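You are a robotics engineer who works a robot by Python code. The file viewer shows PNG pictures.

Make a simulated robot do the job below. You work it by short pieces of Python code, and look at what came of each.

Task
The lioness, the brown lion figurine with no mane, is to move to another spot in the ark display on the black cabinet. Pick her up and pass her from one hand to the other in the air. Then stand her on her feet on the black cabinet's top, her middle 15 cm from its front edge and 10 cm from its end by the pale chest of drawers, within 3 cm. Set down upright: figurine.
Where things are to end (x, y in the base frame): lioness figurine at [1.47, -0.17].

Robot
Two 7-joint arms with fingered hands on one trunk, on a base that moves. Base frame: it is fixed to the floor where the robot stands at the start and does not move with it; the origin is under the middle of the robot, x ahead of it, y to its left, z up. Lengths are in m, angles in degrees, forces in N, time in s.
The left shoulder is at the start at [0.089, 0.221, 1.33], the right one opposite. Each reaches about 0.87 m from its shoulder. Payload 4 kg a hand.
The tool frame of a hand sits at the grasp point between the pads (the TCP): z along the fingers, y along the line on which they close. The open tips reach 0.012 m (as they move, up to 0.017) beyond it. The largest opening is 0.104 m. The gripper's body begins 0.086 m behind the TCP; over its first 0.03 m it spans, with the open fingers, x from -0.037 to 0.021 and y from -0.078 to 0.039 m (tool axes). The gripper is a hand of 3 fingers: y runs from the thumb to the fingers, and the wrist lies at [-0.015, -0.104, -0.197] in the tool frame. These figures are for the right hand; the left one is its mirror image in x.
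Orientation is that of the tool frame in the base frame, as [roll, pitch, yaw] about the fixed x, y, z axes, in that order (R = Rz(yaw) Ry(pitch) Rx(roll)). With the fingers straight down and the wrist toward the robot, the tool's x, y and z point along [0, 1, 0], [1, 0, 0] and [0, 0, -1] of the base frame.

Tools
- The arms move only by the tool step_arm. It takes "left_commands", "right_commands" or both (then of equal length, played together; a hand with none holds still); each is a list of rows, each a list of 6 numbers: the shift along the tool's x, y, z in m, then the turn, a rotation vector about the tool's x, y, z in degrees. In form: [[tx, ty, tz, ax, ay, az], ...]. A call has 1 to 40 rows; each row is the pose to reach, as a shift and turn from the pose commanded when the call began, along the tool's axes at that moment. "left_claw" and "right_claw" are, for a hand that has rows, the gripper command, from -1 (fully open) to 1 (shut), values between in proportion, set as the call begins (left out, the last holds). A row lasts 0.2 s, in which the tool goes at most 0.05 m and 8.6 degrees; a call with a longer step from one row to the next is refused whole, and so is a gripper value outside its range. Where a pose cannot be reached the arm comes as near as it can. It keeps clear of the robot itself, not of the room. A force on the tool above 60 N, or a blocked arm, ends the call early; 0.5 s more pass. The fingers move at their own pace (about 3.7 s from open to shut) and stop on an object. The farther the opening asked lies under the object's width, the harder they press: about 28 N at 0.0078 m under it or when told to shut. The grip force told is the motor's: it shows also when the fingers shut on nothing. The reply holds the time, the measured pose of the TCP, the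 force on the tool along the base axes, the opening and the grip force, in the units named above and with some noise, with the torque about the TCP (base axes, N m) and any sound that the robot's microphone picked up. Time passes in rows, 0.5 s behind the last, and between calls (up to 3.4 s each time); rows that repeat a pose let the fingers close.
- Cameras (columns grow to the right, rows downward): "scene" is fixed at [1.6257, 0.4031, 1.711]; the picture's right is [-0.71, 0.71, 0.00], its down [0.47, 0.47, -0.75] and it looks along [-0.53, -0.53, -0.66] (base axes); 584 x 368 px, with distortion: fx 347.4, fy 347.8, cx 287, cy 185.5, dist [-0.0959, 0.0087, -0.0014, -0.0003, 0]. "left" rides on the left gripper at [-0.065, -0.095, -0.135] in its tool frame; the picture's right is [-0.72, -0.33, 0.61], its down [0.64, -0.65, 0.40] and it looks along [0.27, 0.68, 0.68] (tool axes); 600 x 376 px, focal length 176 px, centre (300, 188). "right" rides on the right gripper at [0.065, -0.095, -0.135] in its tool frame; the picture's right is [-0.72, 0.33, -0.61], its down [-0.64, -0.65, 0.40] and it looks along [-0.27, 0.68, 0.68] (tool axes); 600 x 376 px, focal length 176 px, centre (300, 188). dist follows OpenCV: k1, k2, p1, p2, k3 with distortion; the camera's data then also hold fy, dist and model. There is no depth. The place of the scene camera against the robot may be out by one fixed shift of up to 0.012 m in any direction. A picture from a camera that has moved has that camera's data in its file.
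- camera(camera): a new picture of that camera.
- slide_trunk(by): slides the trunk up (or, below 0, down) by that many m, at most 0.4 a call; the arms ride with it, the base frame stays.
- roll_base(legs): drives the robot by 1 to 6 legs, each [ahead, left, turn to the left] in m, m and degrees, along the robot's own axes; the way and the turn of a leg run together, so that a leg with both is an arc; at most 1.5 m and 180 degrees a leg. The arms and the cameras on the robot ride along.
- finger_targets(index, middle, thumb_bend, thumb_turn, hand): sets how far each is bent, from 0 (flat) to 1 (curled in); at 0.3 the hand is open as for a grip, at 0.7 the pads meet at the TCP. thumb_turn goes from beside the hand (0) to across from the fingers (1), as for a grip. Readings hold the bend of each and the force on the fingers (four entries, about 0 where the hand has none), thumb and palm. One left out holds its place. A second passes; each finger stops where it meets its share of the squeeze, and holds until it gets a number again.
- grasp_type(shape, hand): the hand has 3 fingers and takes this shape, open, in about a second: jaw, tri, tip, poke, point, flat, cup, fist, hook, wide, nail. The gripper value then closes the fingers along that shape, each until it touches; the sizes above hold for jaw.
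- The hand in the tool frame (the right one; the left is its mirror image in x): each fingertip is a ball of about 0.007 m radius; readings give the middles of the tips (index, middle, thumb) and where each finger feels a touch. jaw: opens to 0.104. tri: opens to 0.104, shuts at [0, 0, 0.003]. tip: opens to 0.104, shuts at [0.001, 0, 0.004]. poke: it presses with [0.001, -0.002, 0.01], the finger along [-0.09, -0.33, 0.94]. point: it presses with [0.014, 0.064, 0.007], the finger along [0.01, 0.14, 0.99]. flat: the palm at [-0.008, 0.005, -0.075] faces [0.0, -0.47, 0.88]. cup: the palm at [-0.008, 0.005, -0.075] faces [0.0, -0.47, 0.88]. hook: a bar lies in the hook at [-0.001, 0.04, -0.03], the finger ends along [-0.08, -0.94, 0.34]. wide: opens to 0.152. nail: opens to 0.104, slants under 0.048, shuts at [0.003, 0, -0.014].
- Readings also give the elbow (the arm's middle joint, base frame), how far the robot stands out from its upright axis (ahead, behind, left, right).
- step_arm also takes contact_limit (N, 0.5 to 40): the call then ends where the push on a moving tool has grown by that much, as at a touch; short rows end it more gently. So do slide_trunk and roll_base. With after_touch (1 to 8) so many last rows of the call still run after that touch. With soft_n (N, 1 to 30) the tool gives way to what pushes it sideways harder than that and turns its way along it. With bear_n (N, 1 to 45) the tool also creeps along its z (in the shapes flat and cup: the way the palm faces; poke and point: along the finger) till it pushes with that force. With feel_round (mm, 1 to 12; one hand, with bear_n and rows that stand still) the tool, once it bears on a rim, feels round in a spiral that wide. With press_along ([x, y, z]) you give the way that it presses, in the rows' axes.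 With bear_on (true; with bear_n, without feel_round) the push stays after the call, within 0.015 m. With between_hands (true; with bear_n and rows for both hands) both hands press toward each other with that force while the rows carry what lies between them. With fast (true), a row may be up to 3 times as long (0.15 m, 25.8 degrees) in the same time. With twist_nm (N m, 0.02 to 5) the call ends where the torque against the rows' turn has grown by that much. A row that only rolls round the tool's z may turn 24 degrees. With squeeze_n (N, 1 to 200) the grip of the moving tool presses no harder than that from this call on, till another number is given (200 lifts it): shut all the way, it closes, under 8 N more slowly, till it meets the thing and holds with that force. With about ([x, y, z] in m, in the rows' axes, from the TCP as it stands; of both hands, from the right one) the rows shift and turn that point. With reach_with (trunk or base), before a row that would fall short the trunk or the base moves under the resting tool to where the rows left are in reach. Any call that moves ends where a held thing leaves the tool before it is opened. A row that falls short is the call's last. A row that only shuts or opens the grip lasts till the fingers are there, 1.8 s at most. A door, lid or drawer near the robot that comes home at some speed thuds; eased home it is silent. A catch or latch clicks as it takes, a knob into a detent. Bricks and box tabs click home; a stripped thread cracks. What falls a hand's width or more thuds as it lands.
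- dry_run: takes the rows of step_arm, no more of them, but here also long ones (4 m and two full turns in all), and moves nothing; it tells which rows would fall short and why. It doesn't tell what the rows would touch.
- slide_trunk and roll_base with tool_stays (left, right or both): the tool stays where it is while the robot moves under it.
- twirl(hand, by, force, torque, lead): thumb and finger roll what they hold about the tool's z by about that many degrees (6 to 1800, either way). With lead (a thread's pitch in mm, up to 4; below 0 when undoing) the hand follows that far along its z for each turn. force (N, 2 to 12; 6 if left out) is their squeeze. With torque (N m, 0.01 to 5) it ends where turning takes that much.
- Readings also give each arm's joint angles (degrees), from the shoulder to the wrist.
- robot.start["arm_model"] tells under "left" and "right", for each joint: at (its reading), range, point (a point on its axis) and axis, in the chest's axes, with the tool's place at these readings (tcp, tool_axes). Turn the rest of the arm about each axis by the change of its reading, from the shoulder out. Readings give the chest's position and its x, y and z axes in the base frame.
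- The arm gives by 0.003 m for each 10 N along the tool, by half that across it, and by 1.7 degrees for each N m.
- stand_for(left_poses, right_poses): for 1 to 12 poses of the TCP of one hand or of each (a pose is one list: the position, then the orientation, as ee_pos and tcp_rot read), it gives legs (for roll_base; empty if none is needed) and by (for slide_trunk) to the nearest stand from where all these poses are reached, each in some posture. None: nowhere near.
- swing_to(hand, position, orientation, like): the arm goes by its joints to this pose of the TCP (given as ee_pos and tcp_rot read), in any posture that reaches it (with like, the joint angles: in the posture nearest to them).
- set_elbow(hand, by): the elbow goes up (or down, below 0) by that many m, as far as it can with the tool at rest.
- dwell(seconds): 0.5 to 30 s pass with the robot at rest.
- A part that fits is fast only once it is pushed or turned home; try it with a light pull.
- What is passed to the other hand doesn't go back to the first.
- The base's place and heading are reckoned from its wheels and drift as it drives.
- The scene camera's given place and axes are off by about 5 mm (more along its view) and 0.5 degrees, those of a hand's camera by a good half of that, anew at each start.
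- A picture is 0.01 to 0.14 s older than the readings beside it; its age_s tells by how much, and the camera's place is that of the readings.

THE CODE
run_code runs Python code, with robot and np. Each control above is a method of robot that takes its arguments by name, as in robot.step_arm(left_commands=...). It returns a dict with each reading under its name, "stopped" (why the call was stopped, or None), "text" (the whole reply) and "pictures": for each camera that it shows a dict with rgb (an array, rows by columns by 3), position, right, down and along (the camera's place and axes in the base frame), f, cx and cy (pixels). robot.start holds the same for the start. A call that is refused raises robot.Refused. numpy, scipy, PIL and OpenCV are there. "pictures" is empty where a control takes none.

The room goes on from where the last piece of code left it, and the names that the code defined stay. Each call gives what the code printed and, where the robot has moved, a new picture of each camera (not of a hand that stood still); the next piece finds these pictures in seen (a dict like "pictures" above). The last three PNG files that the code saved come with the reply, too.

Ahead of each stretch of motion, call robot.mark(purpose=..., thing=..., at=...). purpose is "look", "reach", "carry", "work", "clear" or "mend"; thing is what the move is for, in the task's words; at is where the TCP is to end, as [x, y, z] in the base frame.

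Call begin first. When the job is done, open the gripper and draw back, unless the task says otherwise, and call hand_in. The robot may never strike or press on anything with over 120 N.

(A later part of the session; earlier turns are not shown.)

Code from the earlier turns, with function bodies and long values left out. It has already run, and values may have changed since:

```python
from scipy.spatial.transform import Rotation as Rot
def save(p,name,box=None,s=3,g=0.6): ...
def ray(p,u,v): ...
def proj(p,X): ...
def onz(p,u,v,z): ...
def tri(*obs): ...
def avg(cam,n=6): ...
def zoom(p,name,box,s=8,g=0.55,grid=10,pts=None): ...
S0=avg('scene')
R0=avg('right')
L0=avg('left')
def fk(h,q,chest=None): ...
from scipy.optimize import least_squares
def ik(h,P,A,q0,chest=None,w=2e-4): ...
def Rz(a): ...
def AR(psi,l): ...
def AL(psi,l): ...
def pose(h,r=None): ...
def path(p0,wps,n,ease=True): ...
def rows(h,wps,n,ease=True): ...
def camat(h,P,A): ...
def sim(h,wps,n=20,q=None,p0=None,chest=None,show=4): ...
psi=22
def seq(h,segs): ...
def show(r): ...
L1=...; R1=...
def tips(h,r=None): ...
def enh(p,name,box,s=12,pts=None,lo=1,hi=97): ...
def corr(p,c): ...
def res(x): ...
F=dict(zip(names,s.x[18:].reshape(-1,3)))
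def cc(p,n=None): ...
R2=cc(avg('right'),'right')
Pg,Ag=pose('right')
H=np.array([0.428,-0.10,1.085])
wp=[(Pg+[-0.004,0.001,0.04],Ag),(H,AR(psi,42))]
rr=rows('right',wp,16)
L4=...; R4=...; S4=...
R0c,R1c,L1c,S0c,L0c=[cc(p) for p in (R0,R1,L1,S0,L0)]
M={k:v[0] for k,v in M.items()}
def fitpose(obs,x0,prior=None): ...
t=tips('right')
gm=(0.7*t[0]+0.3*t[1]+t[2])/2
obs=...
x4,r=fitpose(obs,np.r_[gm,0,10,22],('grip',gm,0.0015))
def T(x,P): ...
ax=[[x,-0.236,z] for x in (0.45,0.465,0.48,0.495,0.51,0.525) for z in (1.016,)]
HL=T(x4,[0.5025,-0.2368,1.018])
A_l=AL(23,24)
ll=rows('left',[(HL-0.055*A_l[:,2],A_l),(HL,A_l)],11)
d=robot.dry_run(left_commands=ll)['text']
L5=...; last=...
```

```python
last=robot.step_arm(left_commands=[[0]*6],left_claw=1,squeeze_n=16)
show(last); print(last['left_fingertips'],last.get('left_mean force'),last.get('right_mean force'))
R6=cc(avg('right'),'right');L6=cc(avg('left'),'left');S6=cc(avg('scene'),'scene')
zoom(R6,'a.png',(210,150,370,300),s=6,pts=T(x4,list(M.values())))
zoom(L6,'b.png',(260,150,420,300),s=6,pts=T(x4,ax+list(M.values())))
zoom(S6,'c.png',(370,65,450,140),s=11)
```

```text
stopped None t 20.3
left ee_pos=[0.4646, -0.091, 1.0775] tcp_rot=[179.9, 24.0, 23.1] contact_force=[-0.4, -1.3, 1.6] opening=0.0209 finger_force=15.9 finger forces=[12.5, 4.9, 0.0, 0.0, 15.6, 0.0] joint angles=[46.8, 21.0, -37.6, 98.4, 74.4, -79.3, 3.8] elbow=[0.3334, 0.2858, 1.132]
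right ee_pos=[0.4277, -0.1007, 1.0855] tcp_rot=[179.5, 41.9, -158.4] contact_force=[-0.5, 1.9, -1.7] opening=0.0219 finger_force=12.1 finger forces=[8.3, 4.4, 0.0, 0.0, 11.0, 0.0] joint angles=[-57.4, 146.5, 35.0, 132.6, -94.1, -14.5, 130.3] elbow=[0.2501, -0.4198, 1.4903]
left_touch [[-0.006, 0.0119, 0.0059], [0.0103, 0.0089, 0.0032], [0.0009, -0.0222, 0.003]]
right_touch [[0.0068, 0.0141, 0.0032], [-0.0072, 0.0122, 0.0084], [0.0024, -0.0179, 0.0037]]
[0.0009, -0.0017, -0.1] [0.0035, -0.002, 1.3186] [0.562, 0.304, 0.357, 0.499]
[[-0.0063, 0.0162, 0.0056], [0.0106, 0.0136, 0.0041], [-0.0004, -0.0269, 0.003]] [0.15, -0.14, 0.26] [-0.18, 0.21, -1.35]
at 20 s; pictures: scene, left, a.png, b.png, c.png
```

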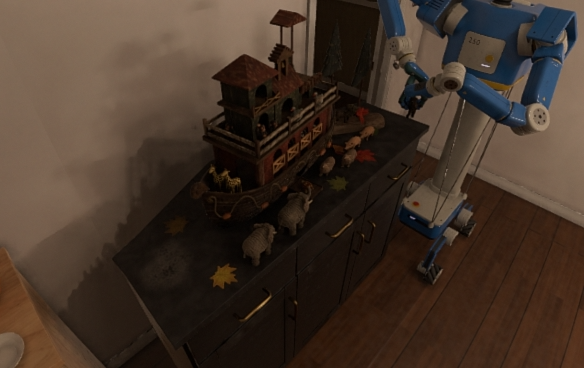

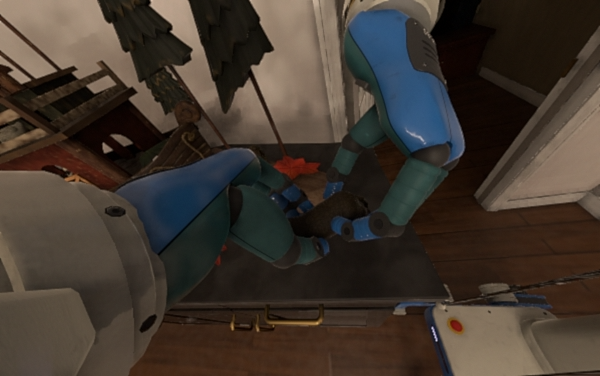

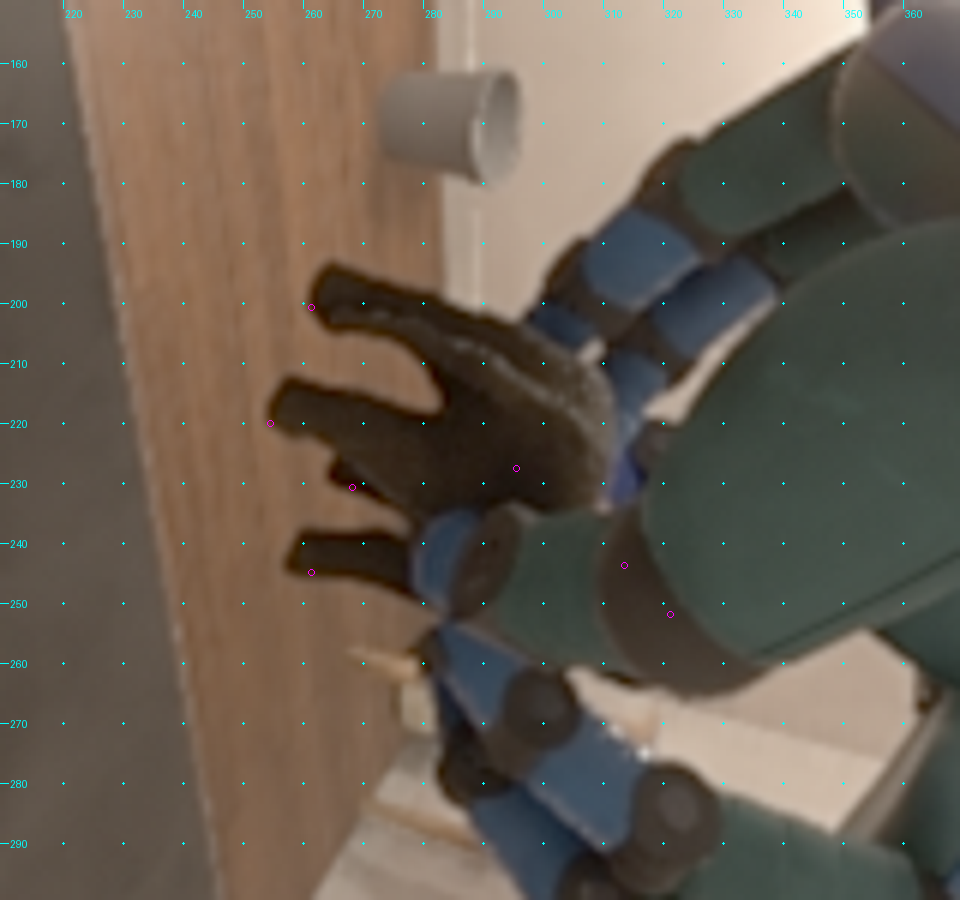

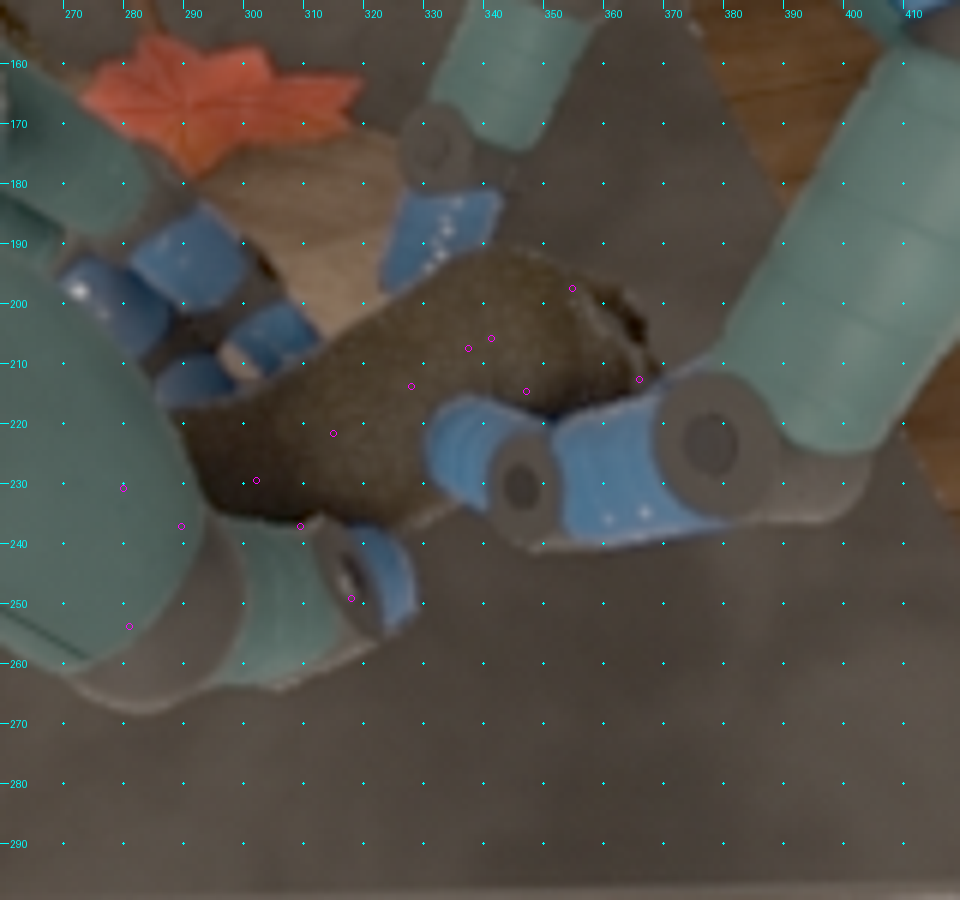

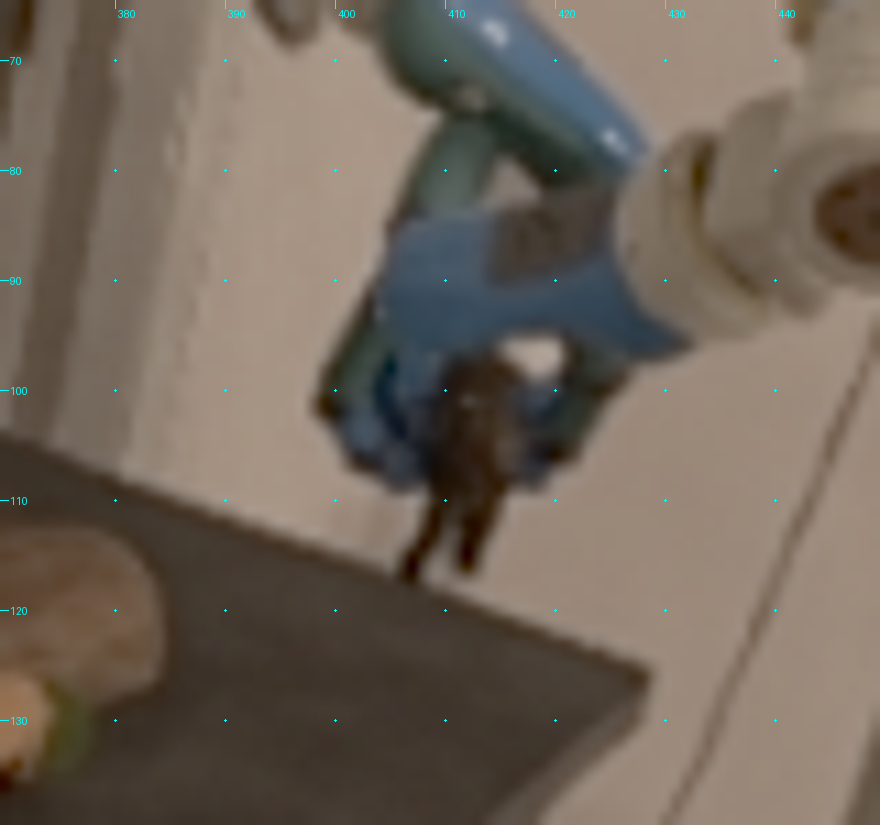

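```python
Pr,Ar=pose('right'); Rback=Pr-0.04*Ar[:,2]+[0,-0.015,0.01]
robot.mark(purpose='clear',thing='lioness figurine',at=[float(x) for x in Rback])
last=robot.step_arm(right_commands=[[0]*6],right_claw=-0.15)
show(last); print(last['left_fingertips'],last.get('left_mean force'),last.get('right_mean force'))
R7=cc(avg('right'),'right');L7=cc(avg('left'),'left');S7=cc(avg('scene'),'scene'); st7=last
zoom(R7,'a.png',(230,170,350,290),s=8,pts=T(x4,list(M.values())))
zoom(L7,'b.png',(270,170,400,280),s=8,pts=T(x4,ax+list(M.values())))
zoom(S7,'c.png',(385,85,440,130),s=16)
```

```text
stopped None t 21.7
left ee_pos=[0.4645, -0.0906, 1.0768] tcp_rot=[179.9, 23.9, 22.8] contact_force=[-0.4, -0.8, -1.0] opening=0.0209 finger_force=16.1 finger forces=[9.6, 6.0, 0.0, 0.0, 15.7, 0.0] joint angles=[46.8, 21.1, -37.6, 98.4, 74.4, -79.3, 3.6] elbow=[0.3334, 0.2858, 1.132]
right ee_pos=[0.4277, -0.1009, 1.086] tcp_rot=[179.6, 42.0, -158.3] contact_force=[-0.1, 0.6, 0.7] opening=0.0594 finger_force=0.0 finger forces=[0.0, 0.1, 0.0, 0.0, 0.0, 0.0] joint angles=[-57.3, 146.5, 34.9, 132.6, -94.3, -14.4, 130.4] elbow=[0.2501, -0.4198, 1.4903]
left_touch [[-0.0052, 0.0107, 0.0063], [0.0101, 0.0091, 0.0033], [0.002, -0.0209, 0.0029]]
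[0.0009, -0.0017, -0.1] [0.0035, -0.002, 1.3186] [0.562, 0.304, 0.357, 0.499]
[[-0.0064, 0.0144, 0.0042], [0.0106, 0.0136, 0.0041], [0.0006, -0.0262, 0.003]] [0.06, -0.63, 0.32] [-0.43, 0.5, -0.7]
at 22 s; pictures: scene, right, a.png, b.png, c.png
```

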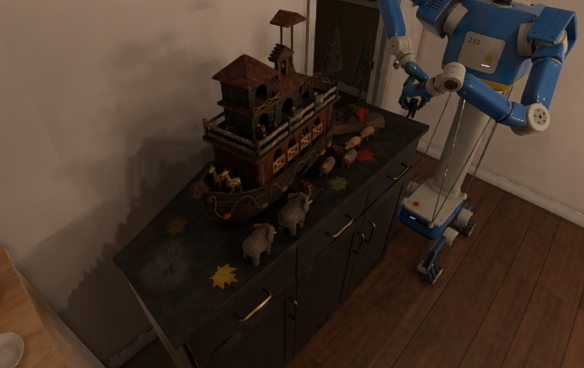

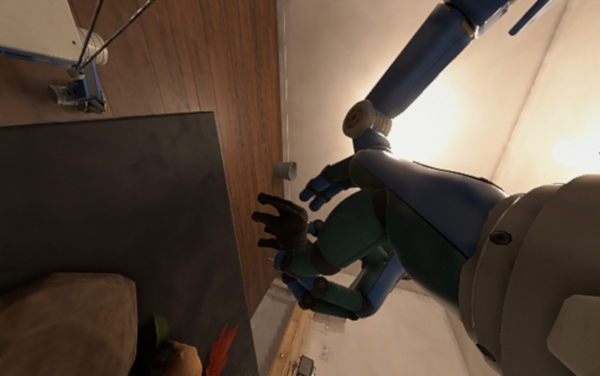

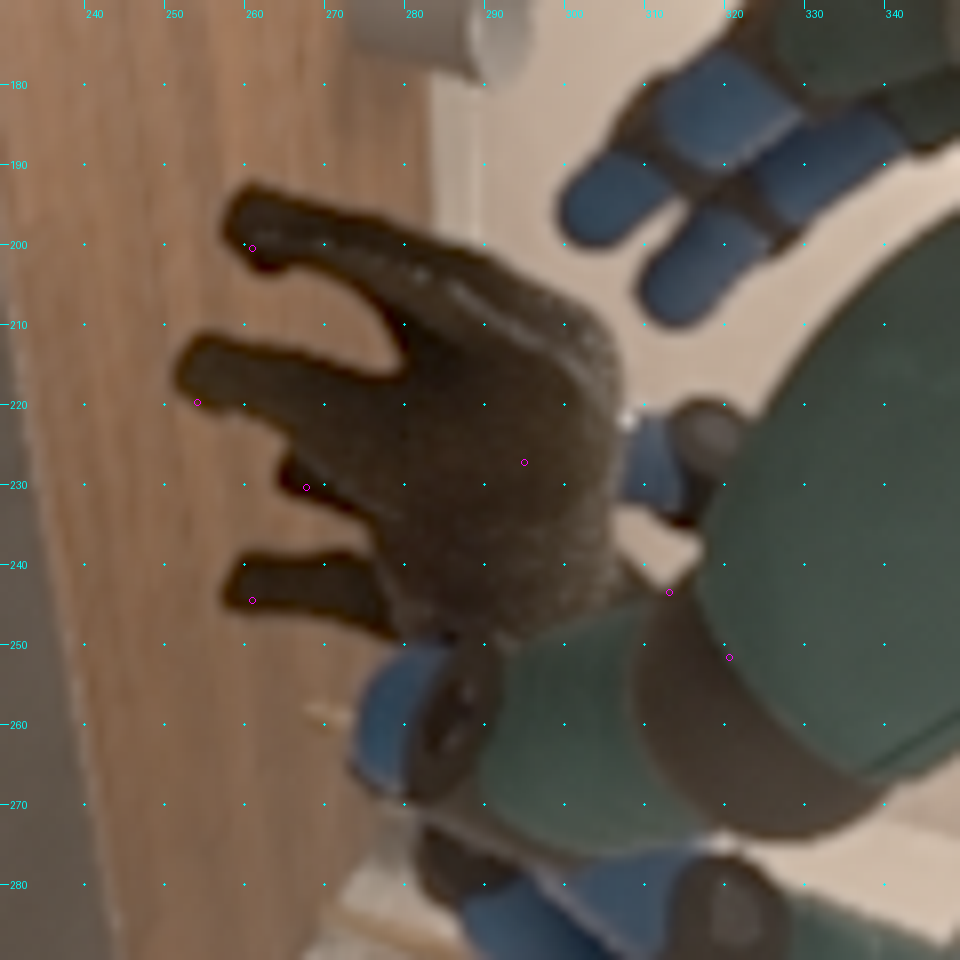

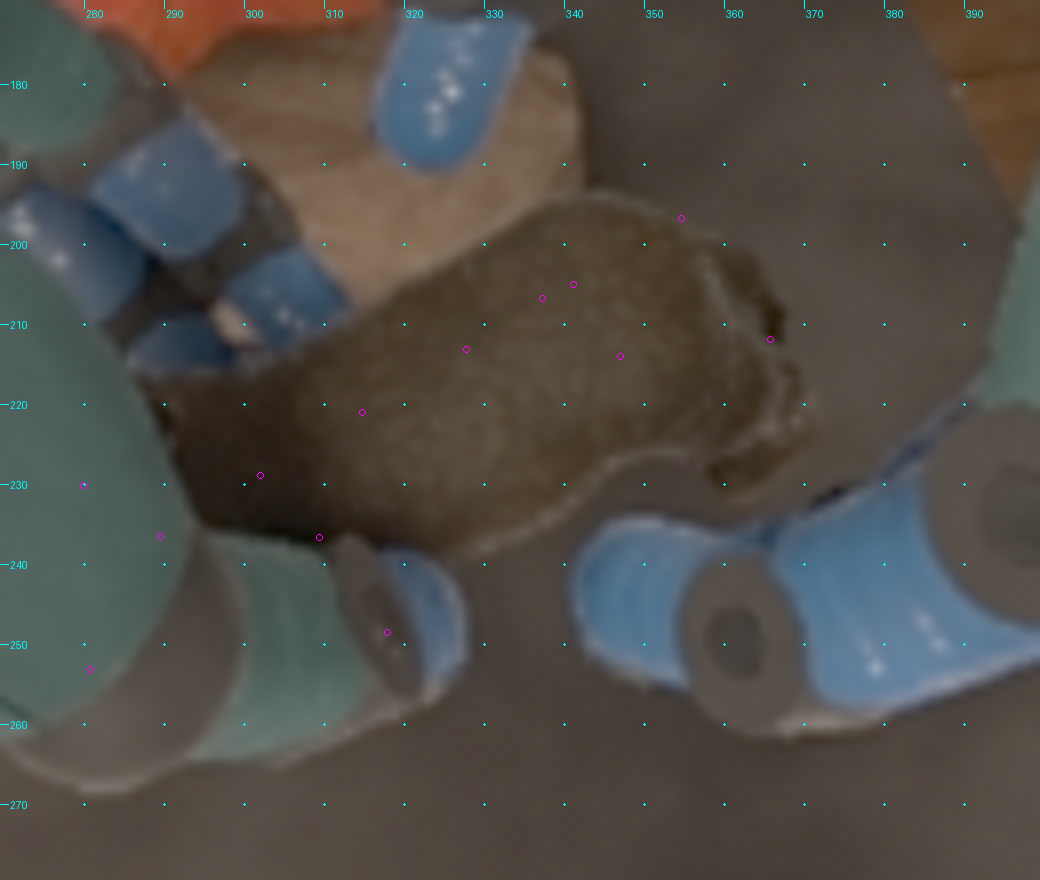

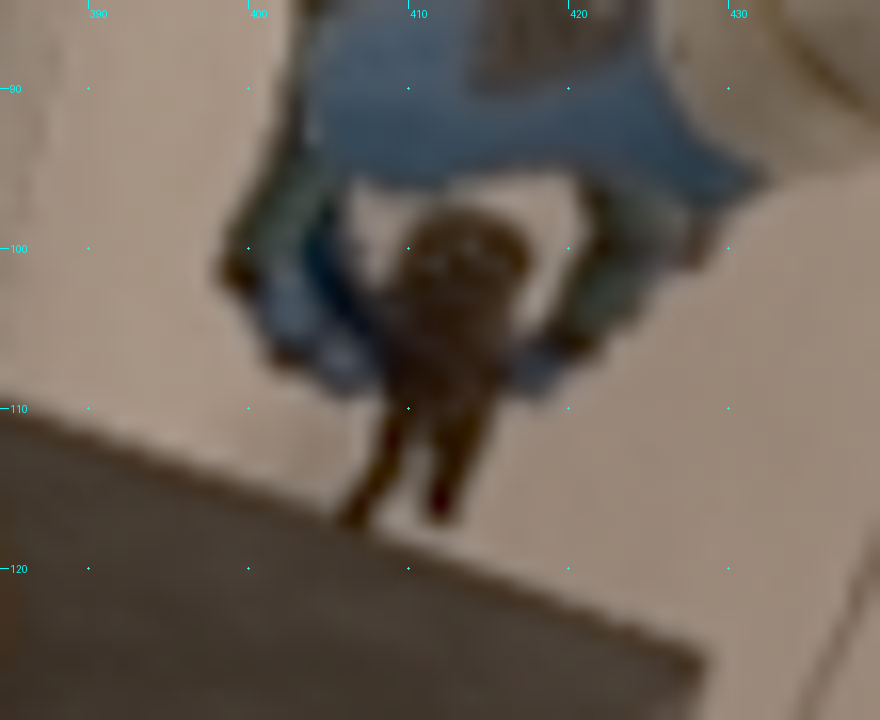

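```python
M['LH']=F['LH'].copy()
O={0:[(R0c,'RH',146,138.5,1),(R1c,'RH',238.3,234,1),(R2,'RH',256.7,223,1),(R0c,'RF',173.5,125,1),(R1c,'RF',250.8,255,1),(R2,'RF',270.3,249,1),
(L0c,'LF',594,209,.5),(L1c,'LF',325,193.5,1),(S0c,'LF',370,119.5,1),(R2,'LF',274.7,235.3,.7),(R0c,'tail',127,137,1),(R1c,'tail',241,218.7,1),(R2,'tail',260.3,203,1),
(R0c,'LH',133.5,133.5,1),(L1c,'LH',346.5,188.3,1),(R2,'LH',264,208.5,.7),(R0c,'head',171,85,.5),(L1c,'head',316,175,.7),(S0c,'head',372,106,.3)],
1:[o for o in obs if o[1]!='nose']+[(L4,'tail',386,206,.7),(L5,'tail',362.7,203,.7),(L4,'RF',345,235.5,.5)],
2:[(R7,'RH',252.3,216,1),(R7,'RF',258.3,242.5,1),(R7,'LF',265,228.7,.7),(R7,'tail',258.7,197.3,1),(R7,'LH',262.5,202,.7),(L7,'tail',365.5,209.5,.7),(L7,'LH',361,228,.7),(S7,'RF',406.7,116.5,1),(S7,'LF',412,116.4,1),(S7,'head',413.7,101,.7)]}
nm=['RH','RF','LF','LH','tail','head']
tl=tips('left',st7); glm=(0.6*tl[0]+0.4*tl[1]+tl[2])/2
def f(x):
    X=dict(zip(nm,x[12:].reshape(-1,3))); xs={0:np.r_[M['grip'],0,0,0],1:x[:6],2:x[6:12]}; r=[]
    for k in O:
        for p,n,u,v,w in O[k]: r+=list(w*(proj(p,T(xs[k],X[n]))[0]-[u,v]))
    z=np.array([X[n][2] for n in nm[:4]]); r+=list((z-z.mean())/0.001)
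    r+=list((x[:3]-gm)/0.002); r+=list((T(x[6:12],[0.502,-0.236,1.015])-glm)/0.004)
    return np.array(r)
s=least_squares(f,np.r_[x4,x4,np.concatenate([M[n] for n in nm])],x_scale=([.01]*3+[5]*3)*2+[.01]*18)
x7=s.x[6:12]; print(s.x[:6],x7,np.sqrt(np.mean(s.fun**2)),np.sqrt(np.diag(np.linalg.inv(s.jac.T@s.jac)))[6:12])
for n,X in zip(nm,s.x[12:].reshape(-1,3)): M[n]=X; print(n,X)
Pl,Al=pose('left',st7); R_tl=Al.T@Rot.from_euler('xyz',x7[3:],degrees=True).as_matrix()
def intool(P): return (T(x7,P)-Pl)@Al
print('tool rpy when she is upright heading 0',Rot.from_matrix(R_tl.T).as_euler('xyz',degrees=True))
print('feet in tool',intool([M[n] for n in nm[:4]]))
zt=0.947
print('cabinet corners',onz(S0c,428.6,125.6,zt),onz(S0c,112.5,259.5,zt),onz(S0c,176,348,zt))
print('leaves',onz(S0c,223,275,zt),onz(S0c,176,225,zt),'elephant feet',onz(S0c,256,265,zt),onz(S0c,245,256,zt),onz(S0c,292,235,zt),'hull',onz(S0c,228,222,zt),'smudge',onz(S0c,167,268,zt))
zoom(S0c,'a.png',(90,140,330,368),s=4.5,grid=20,pts=[[1.47,-0.17,zt],[1.43,-0.17,zt],[1.51,-0.17,zt]])
```

```text
[ 0.4324 -0.103   1.0829 -0.5667 10.6997 25.0044] [ 0.4321 -0.1014  1.0782  3.3727  9.715  21.7855] 0.7428747721037258 [0.0012 0.0019 0.001  3.0934 1.196  1.2192]
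RH [ 0.4633 -0.2462  0.9778]
RF [ 0.5177 -0.2449  0.9769]
LF [ 0.5127 -0.228   0.9772]
LH [ 0.4583 -0.2306  0.9783]
tail [ 0.4411 -0.239   0.9846]
head [ 0.5193 -0.2295  1.05  ]
tool rpy when she is upright heading 0 [176.2445  14.2176   0.103 ]
feet in tool [[-0.0278  0.0046  0.0515]
 [ 0.0251  0.0042  0.0389]
 [ 0.0202 -0.0127  0.0387]
 [-0.0328 -0.0111  0.0512]]
cabinet corners [ 0.3247 -0.0504  0.947 ] [ 1.5647 -0.3339  0.947 ] [ 1.5708 -0.0015  0.947 ]
leaves [ 1.3763 -0.0808  0.947 ] [ 1.3686 -0.3189  0.947 ] elephant feet [ 1.2948 -0.0438  0.947 ] [ 1.2962 -0.087   0.947 ] [ 1.1533 -0.0481  0.947 ] hull [ 1.2511 -0.2184  0.947 ] smudge [ 1.4696 -0.2031  0.947 ]
at 22 s; pictures: a.png
```

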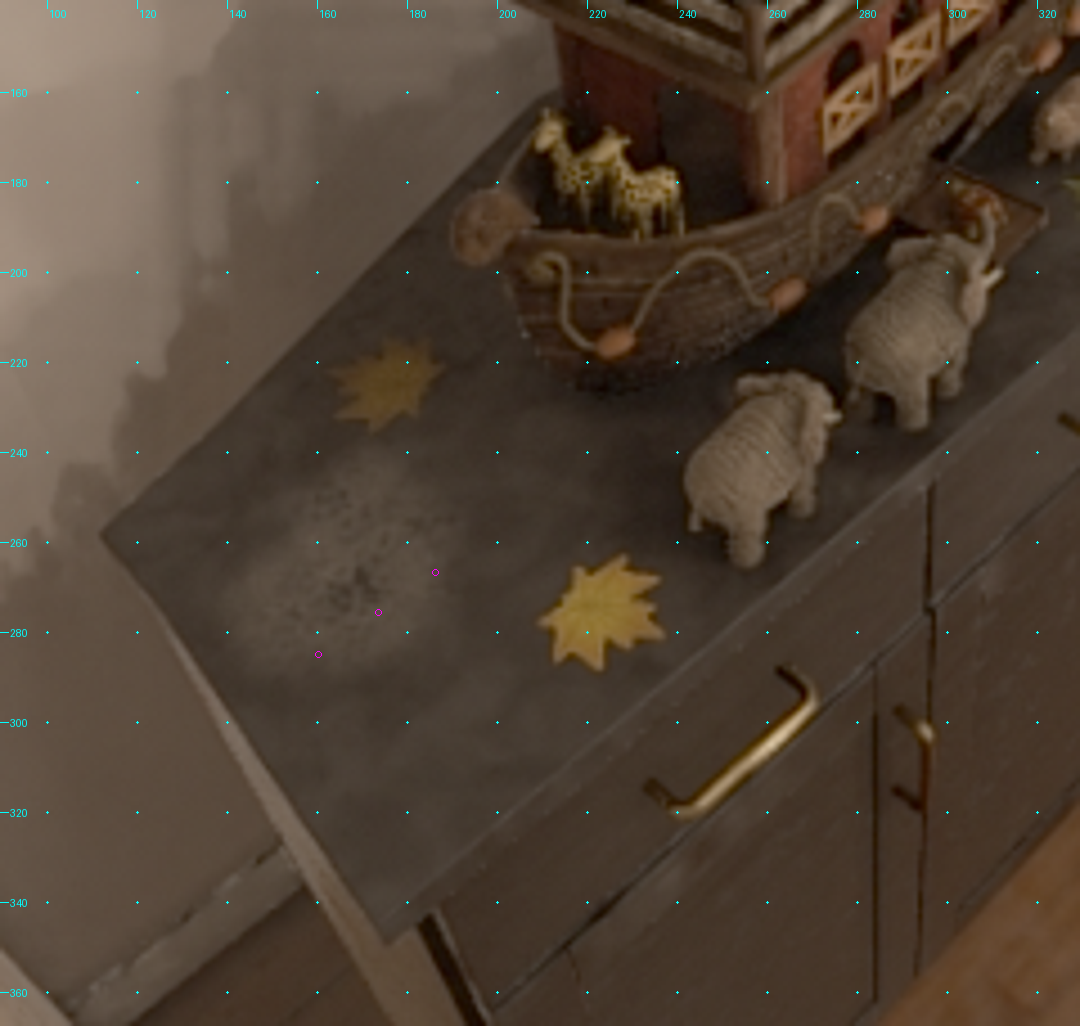

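```python
A_up=Rot.from_euler('xyz',[177.5,14.2,0],degrees=True).as_matrix()
Pl,Al=pose('left'); Pr,Ar=pose('right')
Lc=np.array([0.515,0.03,1.12])
ll=rows('left',[(Pl+Rz(22)@[0.03,0,0.008],Al),(Lc,Rz(55)@A_up)],14)
rr=seq('right',[([(Rback,Ar)],6),([(Rback,Ar)],8)])
d=robot.dry_run(left_commands=ll,right_commands=rr)['text']; print(d)
if d.startswith('every'):
    robot.mark(purpose='carry',thing='lioness figurine',at=[1.48,-0.17,0.99])
    last=robot.step_arm(left_commands=ll,right_commands=rr); show(last)
    R8=cc(avg('right'),'right');L8=cc(avg('left'),'left');S8=cc(avg('scene'),'scene'); st8=last
    Pl7,Al7=pose('left',st7); FT=(T(x7,[M[n] for n in nm])-Pl7)@Al7
    def feet(): P,A=pose('left'); return P+FT@A.T
    zoom(R8,'a.png',(250,170,350,270),s=8,pts=feet())
    zoom(L8,'b.png',(270,170,400,280),s=8,pts=feet())
    u,v=proj(S8,feet()).mean(0).astype(int); zoom(S8,'c.png',(u-30,v-35,u+30,v+20),s=14,pts=feet())
def arcleg(a,b):
    th=np.radians(b[2]-a[2]); d=Rz(-a[2]-np.degrees(th)/2)[:2,:2]@(np.array(b[:2])-a[:2])/np.sinc(th/2/np.pi)
    return [float(d[0]),float(d[1]),float(b[2]-a[2])]
def arcpos(a,leg,t):
    th=np.radians(leg[2])*t; return np.r_[np.array(a[:2])+Rz(a[2]+np.degrees(th)/2)[:2,:2]@np.array(leg[:2])*t*np.sinc(th/2/np.pi),a[2]+leg[2]*t]
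a=[-0.04,0.38,0]; b=[1.30,0.47,-80]; leg=arcleg(a,b); print(leg)
for t in np.linspace(0,1,9):
    q=arcpos(a,leg,t); W=lambda p:(q[:2]+Rz(q[2])[:2,:2]@p).round(2)
    print(q.round(2),'RFwheel',W([.31,-.28]),'LFwheel',W([.31,.28]),'Rhand',W(Rback[:2]),'Relbow',W([.22,-.5]),'L',W(Lc[:2]))
```

```text
every row is in reach
left fingertips at the last pose, as now bent (base frame): [[0.523, 0.016, 1.119], [0.531, 0.031, 1.115], [0.493, 0.045, 1.117]]
right fingertips at the last pose, as now bent (base frame): [[0.388, -0.091, 1.117], [0.4, -0.088, 1.129], [0.42, -0.159, 1.122]]
stopped None t 25.2
left ee_pos=[0.5139, 0.0295, 1.1211] tcp_rot=[177.4, 14.4, 55.0] contact_force=[0.6, 0.2, -1.4] opening=0.0217 finger_force=15.8 finger forces=[10.4, 6.2, 0.0, 0.0, 16.4, 0.0] joint angles=[40.4, 37.2, -28.2, 118.4, 56.7, -81.3, 30.8] elbow=[0.3, 0.38, 1.1452]
right ee_pos=[0.4045, -0.124, 1.124] tcp_rot=[179.6, 41.9, -158.5] contact_force=[-0.7, -0.5, 0.2] opening=0.0594 finger_force=0.2 finger forces=[0.1, 0.0, 0.1, 0.0, 0.0, 0.0] joint angles=[-38.8, 140.8, 20.8, 139.5, -113.9, -15.3, 151.5] elbow=[0.1945, -0.4351, 1.5202]
left_touch [[-0.0049, 0.0109, 0.0066], [0.0091, 0.0089, 0.0027], [0.0003, -0.0221, 0.0029]]
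[0.0009, -0.0017, -0.1] [0.0027, -0.0011, 1.3164] [0.572, 0.304, 0.456, 0.514]
[1.0520494367178725, 1.0103765656966253, -80.0]
[-0.04  0.38  0.  ] RFwheel [0.27 0.1 ] LFwheel [0.27 0.66] Rhand [0.36 0.25] Relbow [ 0.18 -0.12] L [0.48 0.41]
[  0.1    0.49 -10.  ] RFwheel [0.36 0.16] LFwheel [0.46 0.72] Rhand [0.48 0.3 ] Relbow [ 0.23 -0.04] L [0.61 0.43]
[  0.26   0.58 -20.  ] RFwheel [0.46 0.21] LFwheel [0.65 0.74] Rhand [0.6  0.33] Relbow [0.3  0.04] L [0.76 0.43]
[  0.43   0.64 -30.  ] RFwheel [0.56 0.24] LFwheel [0.84 0.73] Rhand [0.72 0.33] Relbow [0.37 0.1 ] L [0.89 0.41]
[  0.61   0.67 -40.  ] RFwheel [0.67 0.26] LFwheel [1.03 0.68] Rhand [0.84 0.31] Relbow [0.46 0.14] L [1.03 0.36]
[  0.8    0.67 -50.  ] RFwheel [0.78 0.25] LFwheel [1.21 0.61] Rhand [0.96 0.28] Relbow [0.55 0.18] L [1.15 0.29]
[  0.97   0.63 -60.  ] RFwheel [0.89 0.22] LFwheel [1.37 0.5 ] Rhand [1.07 0.22] Relbow [0.65 0.19] L [1.26 0.2 ]
[  1.14   0.56 -70.  ] RFwheel [0.99 0.18] LFwheel [1.51 0.37] Rhand [1.16 0.14] Relbow [0.75 0.19] L [1.35 0.09]
[  1.3    0.47 -80.  ] RFwheel [1.08 0.12] LFwheel [1.63 0.21] Rhand [1.25 0.05] Relbow [0.85 0.17] L [ 1.42 -0.03]
at 25 s; pictures: scene, right, left, a.png, b.png, c.png
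```

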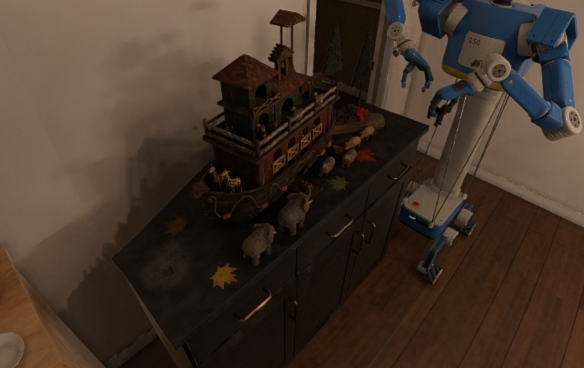

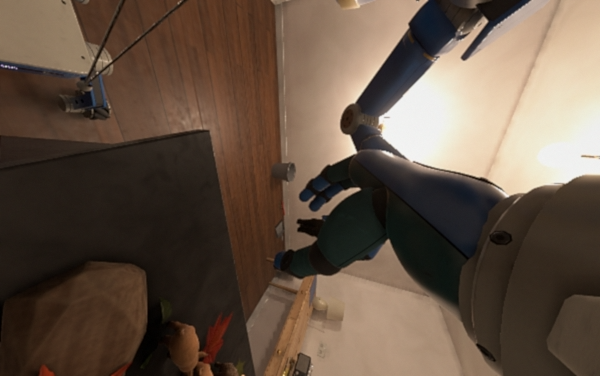

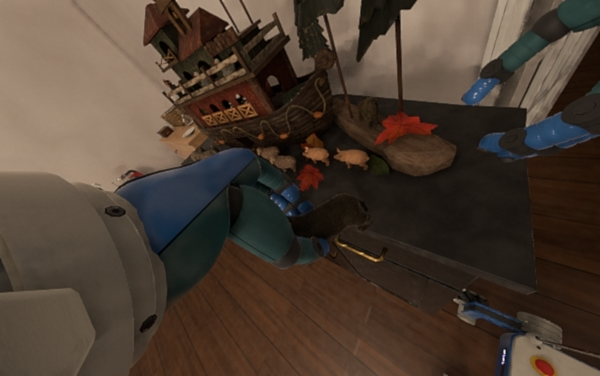

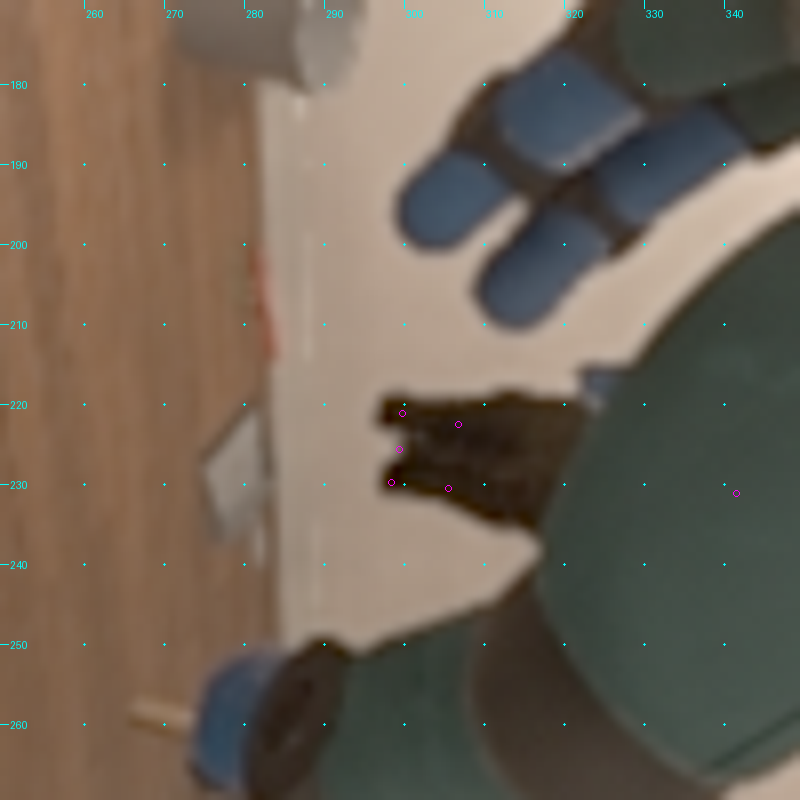

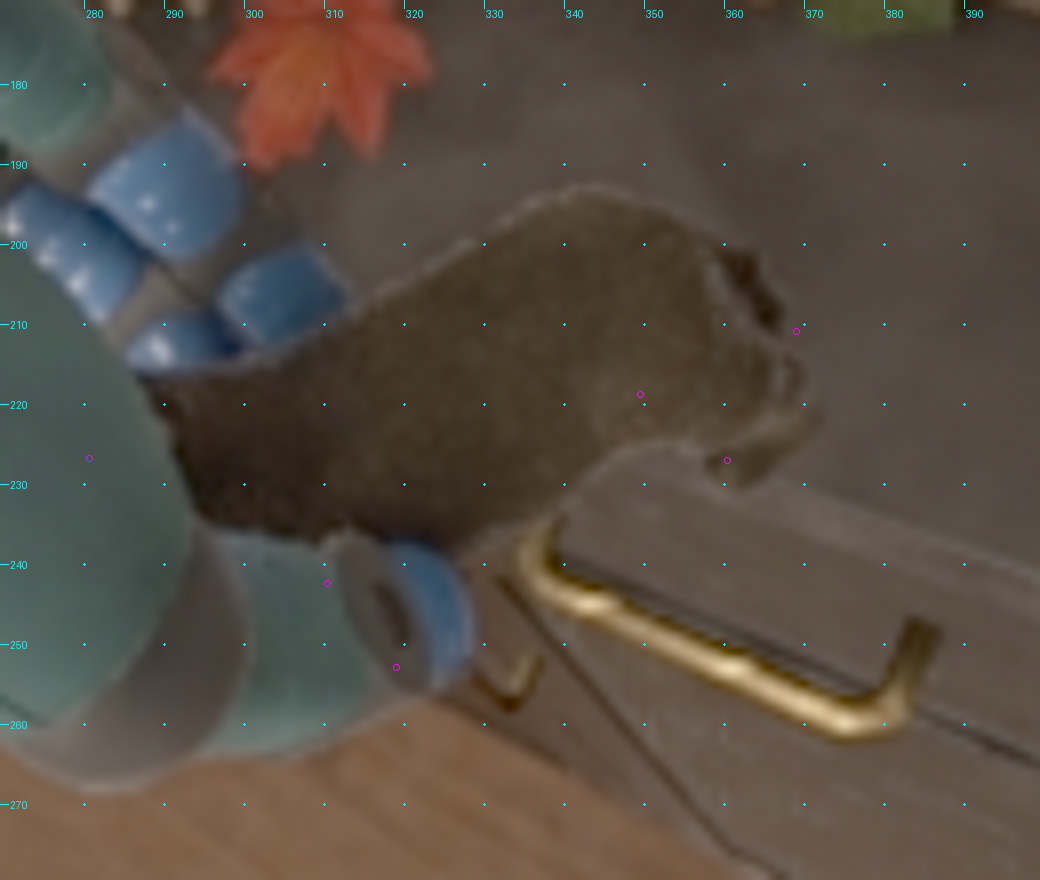

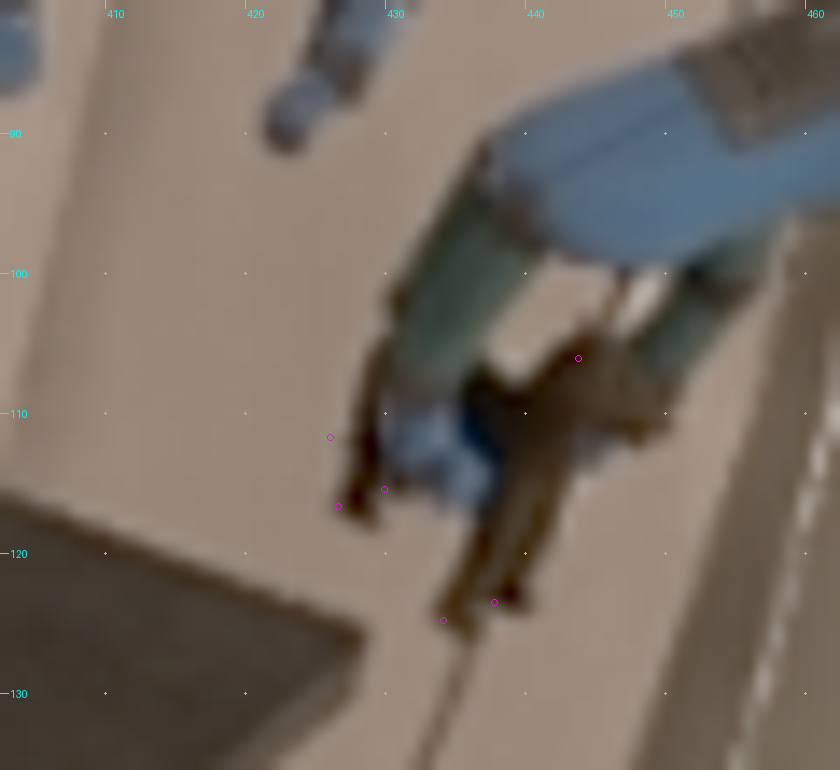

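```python
robot.mark(purpose='carry',thing='lioness figurine',at=[1.48,-0.17,0.99])
last=robot.roll_base(legs=[[-0.04,0.38,0],[x*0.5 for x in leg]]); show(last)
```

```text
stopped None t 31.9
left ee_pos=[1.0279, 0.3843, 1.1213] tcp_rot=[177.4, 14.3, 16.0] contact_force=[0.4, 0.3, -1.6] opening=0.0204 finger_force=16.1 finger forces=[9.3, 5.9, 0.1, 0.1, 15.5, 0.0] joint angles=[40.4, 37.2, -28.3, 118.4, 56.7, -81.3, 30.8] elbow=[1.0842, 0.7884, 1.1434]
right ee_pos=[0.8465, 0.3337, 1.1244] tcp_rot=[179.6, 41.9, 162.6] contact_force=[0.7, 0.3, -0.2] opening=0.0594 finger_force=0.1 finger forces=[0.0, 0.1, 0.0, 0.0, 0.1, 0.0] joint angles=[-38.8, 140.8, 20.8, 139.5, -113.9, -15.3, 151.5] elbow=[0.4907, 0.2246, 1.5204]
left_touch [[-0.006, 0.0104, 0.0058], [0.0095, 0.0087, 0.0028], [0.002, -0.0239, 0.0032]]
[0.612, 0.6874, -39.0] [0.6121, 0.6829, 1.3167] [0.572, 0.322, 0.456, 0.514]
at 32 s; pictures: scene, right, left
```

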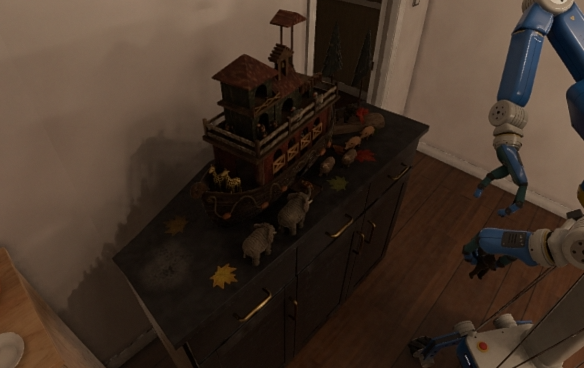

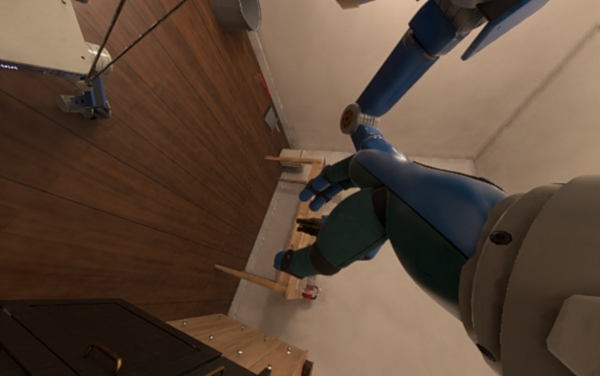

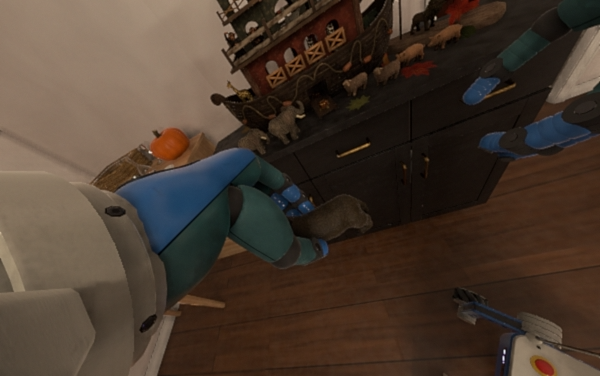

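```python
S9=cc(avg('scene'),'scene');L9=cc(avg('left'),'left');R9=cc(avg('right'),'right'); st9=last
zoom(S9,'a.png',(450,195,540,290),s=10,pts=np.r_[feet(),tips('right'),tips('left')])
lm=[[0.6952,-0.1227,0.952],[0.883,-0.096,0.947],[1.2948,-0.0438,zt],[1.1533,-0.0481,zt],[0.3235,-0.051,zt]]
zoom(L9,'b.png',(190,0,560,200),s=4,grid=20,pts=lm)
print('bow scroll',tri((S0c,196,190),(L9,216,99)))
print(feet())
```

```text
bow scroll (array([ 1.332 , -0.2084,  1.1352]), [0.0008, 0.0008])
[[0.9917 0.3667 1.0785]
 [1.0438 0.3826 1.0776]
 [1.0344 0.3975 1.0782]
 [0.9827 0.3804 1.0794]
 [0.9684 0.3676 1.0855]
 [1.0416 0.3966 1.151 ]]
at 32 s; pictures: a.png, b.png
```

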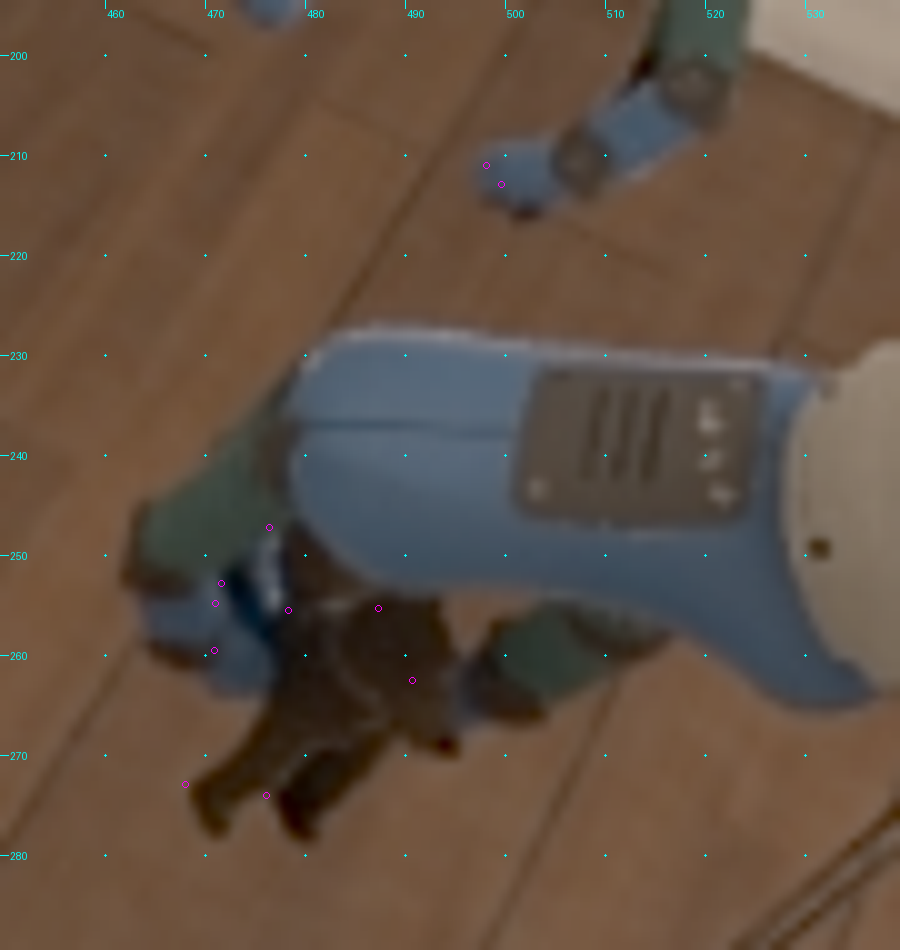

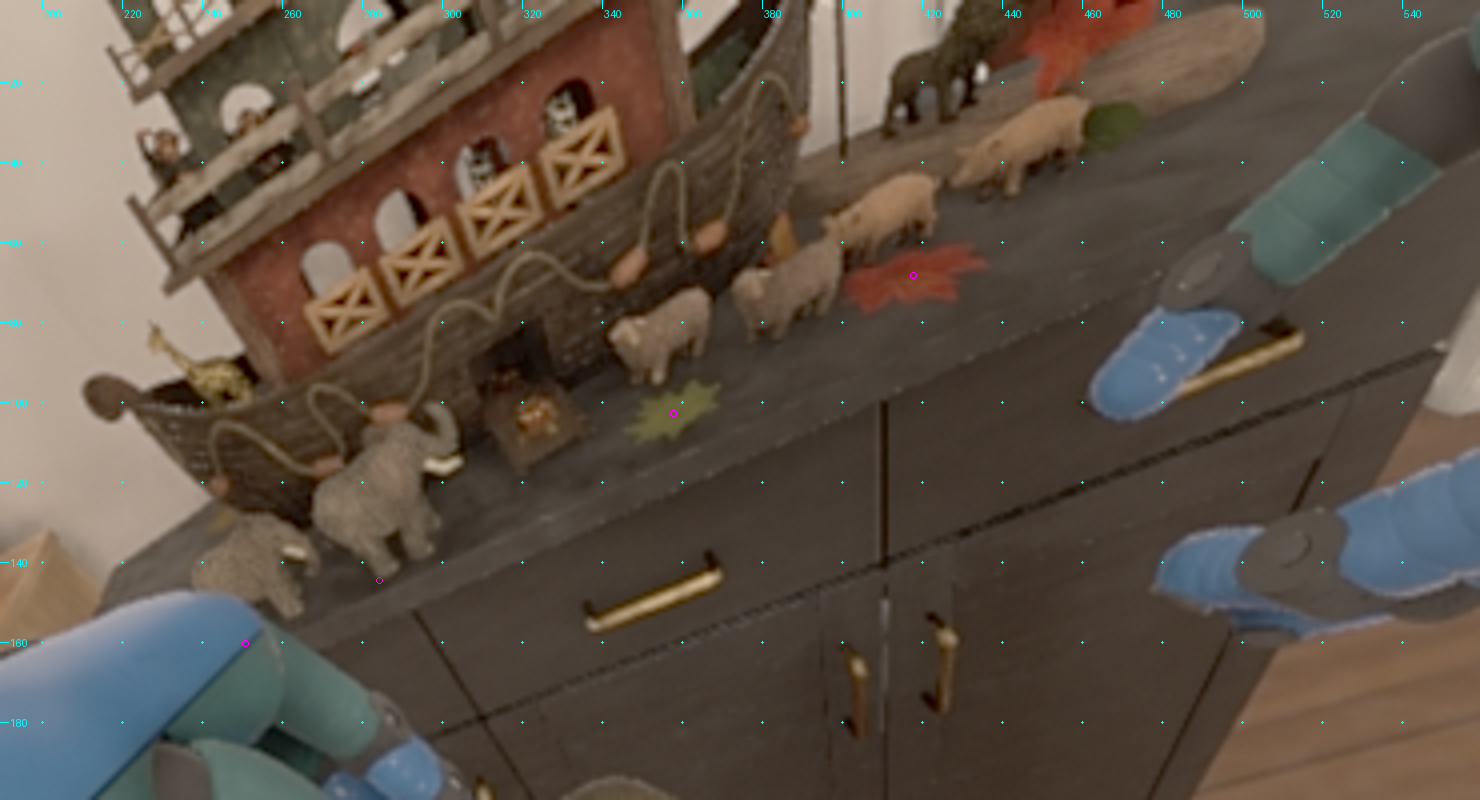

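```python
leg2=arcleg(last['robot x, y, heading'],[1.30,0.475,-79]); print(leg2)
robot.mark(purpose='carry',thing='lioness figurine',at=[1.48,-0.17,0.99])
last=robot.roll_base(legs=[leg2]); show(last)
S10=cc(avg('scene'),'scene');L10=cc(avg('left'),'left');R10=cc(avg('right'),'right'); st10=last
lm=[[1.5647,-0.3339,zt],[1.5708,-0.0015,zt],[1.3763,-0.0808,zt],[1.3686,-0.3189,zt],[1.2948,-0.0438,zt],[1.47,-0.17,zt],[1.332,-0.2084,1.1352]]
zoom(L10,'a.png',(100,0,600,376),s=2.6,grid=20,pts=lm)
zoom(S10,'b.png',(90,140,400,368),s=4,grid=20,pts=np.r_[feet(),tips('right'),tips('left')])
zoom(R10,'c.png',(120,100,400,376),s=4,grid=20,pts=lm)
```

```text
[0.5474586904073305, 0.49023208767241666, -40.0]
stopped None t 36.4
left ee_pos=[1.4284, -0.0277, 1.1214] tcp_rot=[177.5, 14.4, -24.2] contact_force=[-0.3, -0.4, -1.7] opening=0.0209 finger_force=16.2 finger forces=[10.1, 5.7, 0.0, 0.1, 16.2, 0.0] joint angles=[40.4, 37.2, -28.3, 118.4, 56.7, -81.3, 30.8] elbow=[1.7291, 0.2496, 1.1438]
right ee_pos=[1.2569, 0.0528, 1.1243] tcp_rot=[179.5, 41.9, 122.4] contact_force=[0.4, -0.1, -0.3] opening=0.0594 finger_force=0.1 finger forces=[0.0, 0.1, 0.0, 0.0, 0.0, 0.0] joint angles=[-38.8, 140.8, 20.8, 139.5, -113.9, -15.3, 151.5] elbow=[0.9115, 0.1979, 1.5219]
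left_touch [[-0.0064, 0.0106, 0.0054], [0.0083, 0.0086, 0.0028], [0.0016, -0.0233, 0.0029]]
[1.3017, 0.4702, -79.3] [1.3033, 0.4684, 1.3166] [0.573, 0.332, 0.456, 0.513]
at 36 s; pictures: scene, right, left, a.png, b.png, c.png
```

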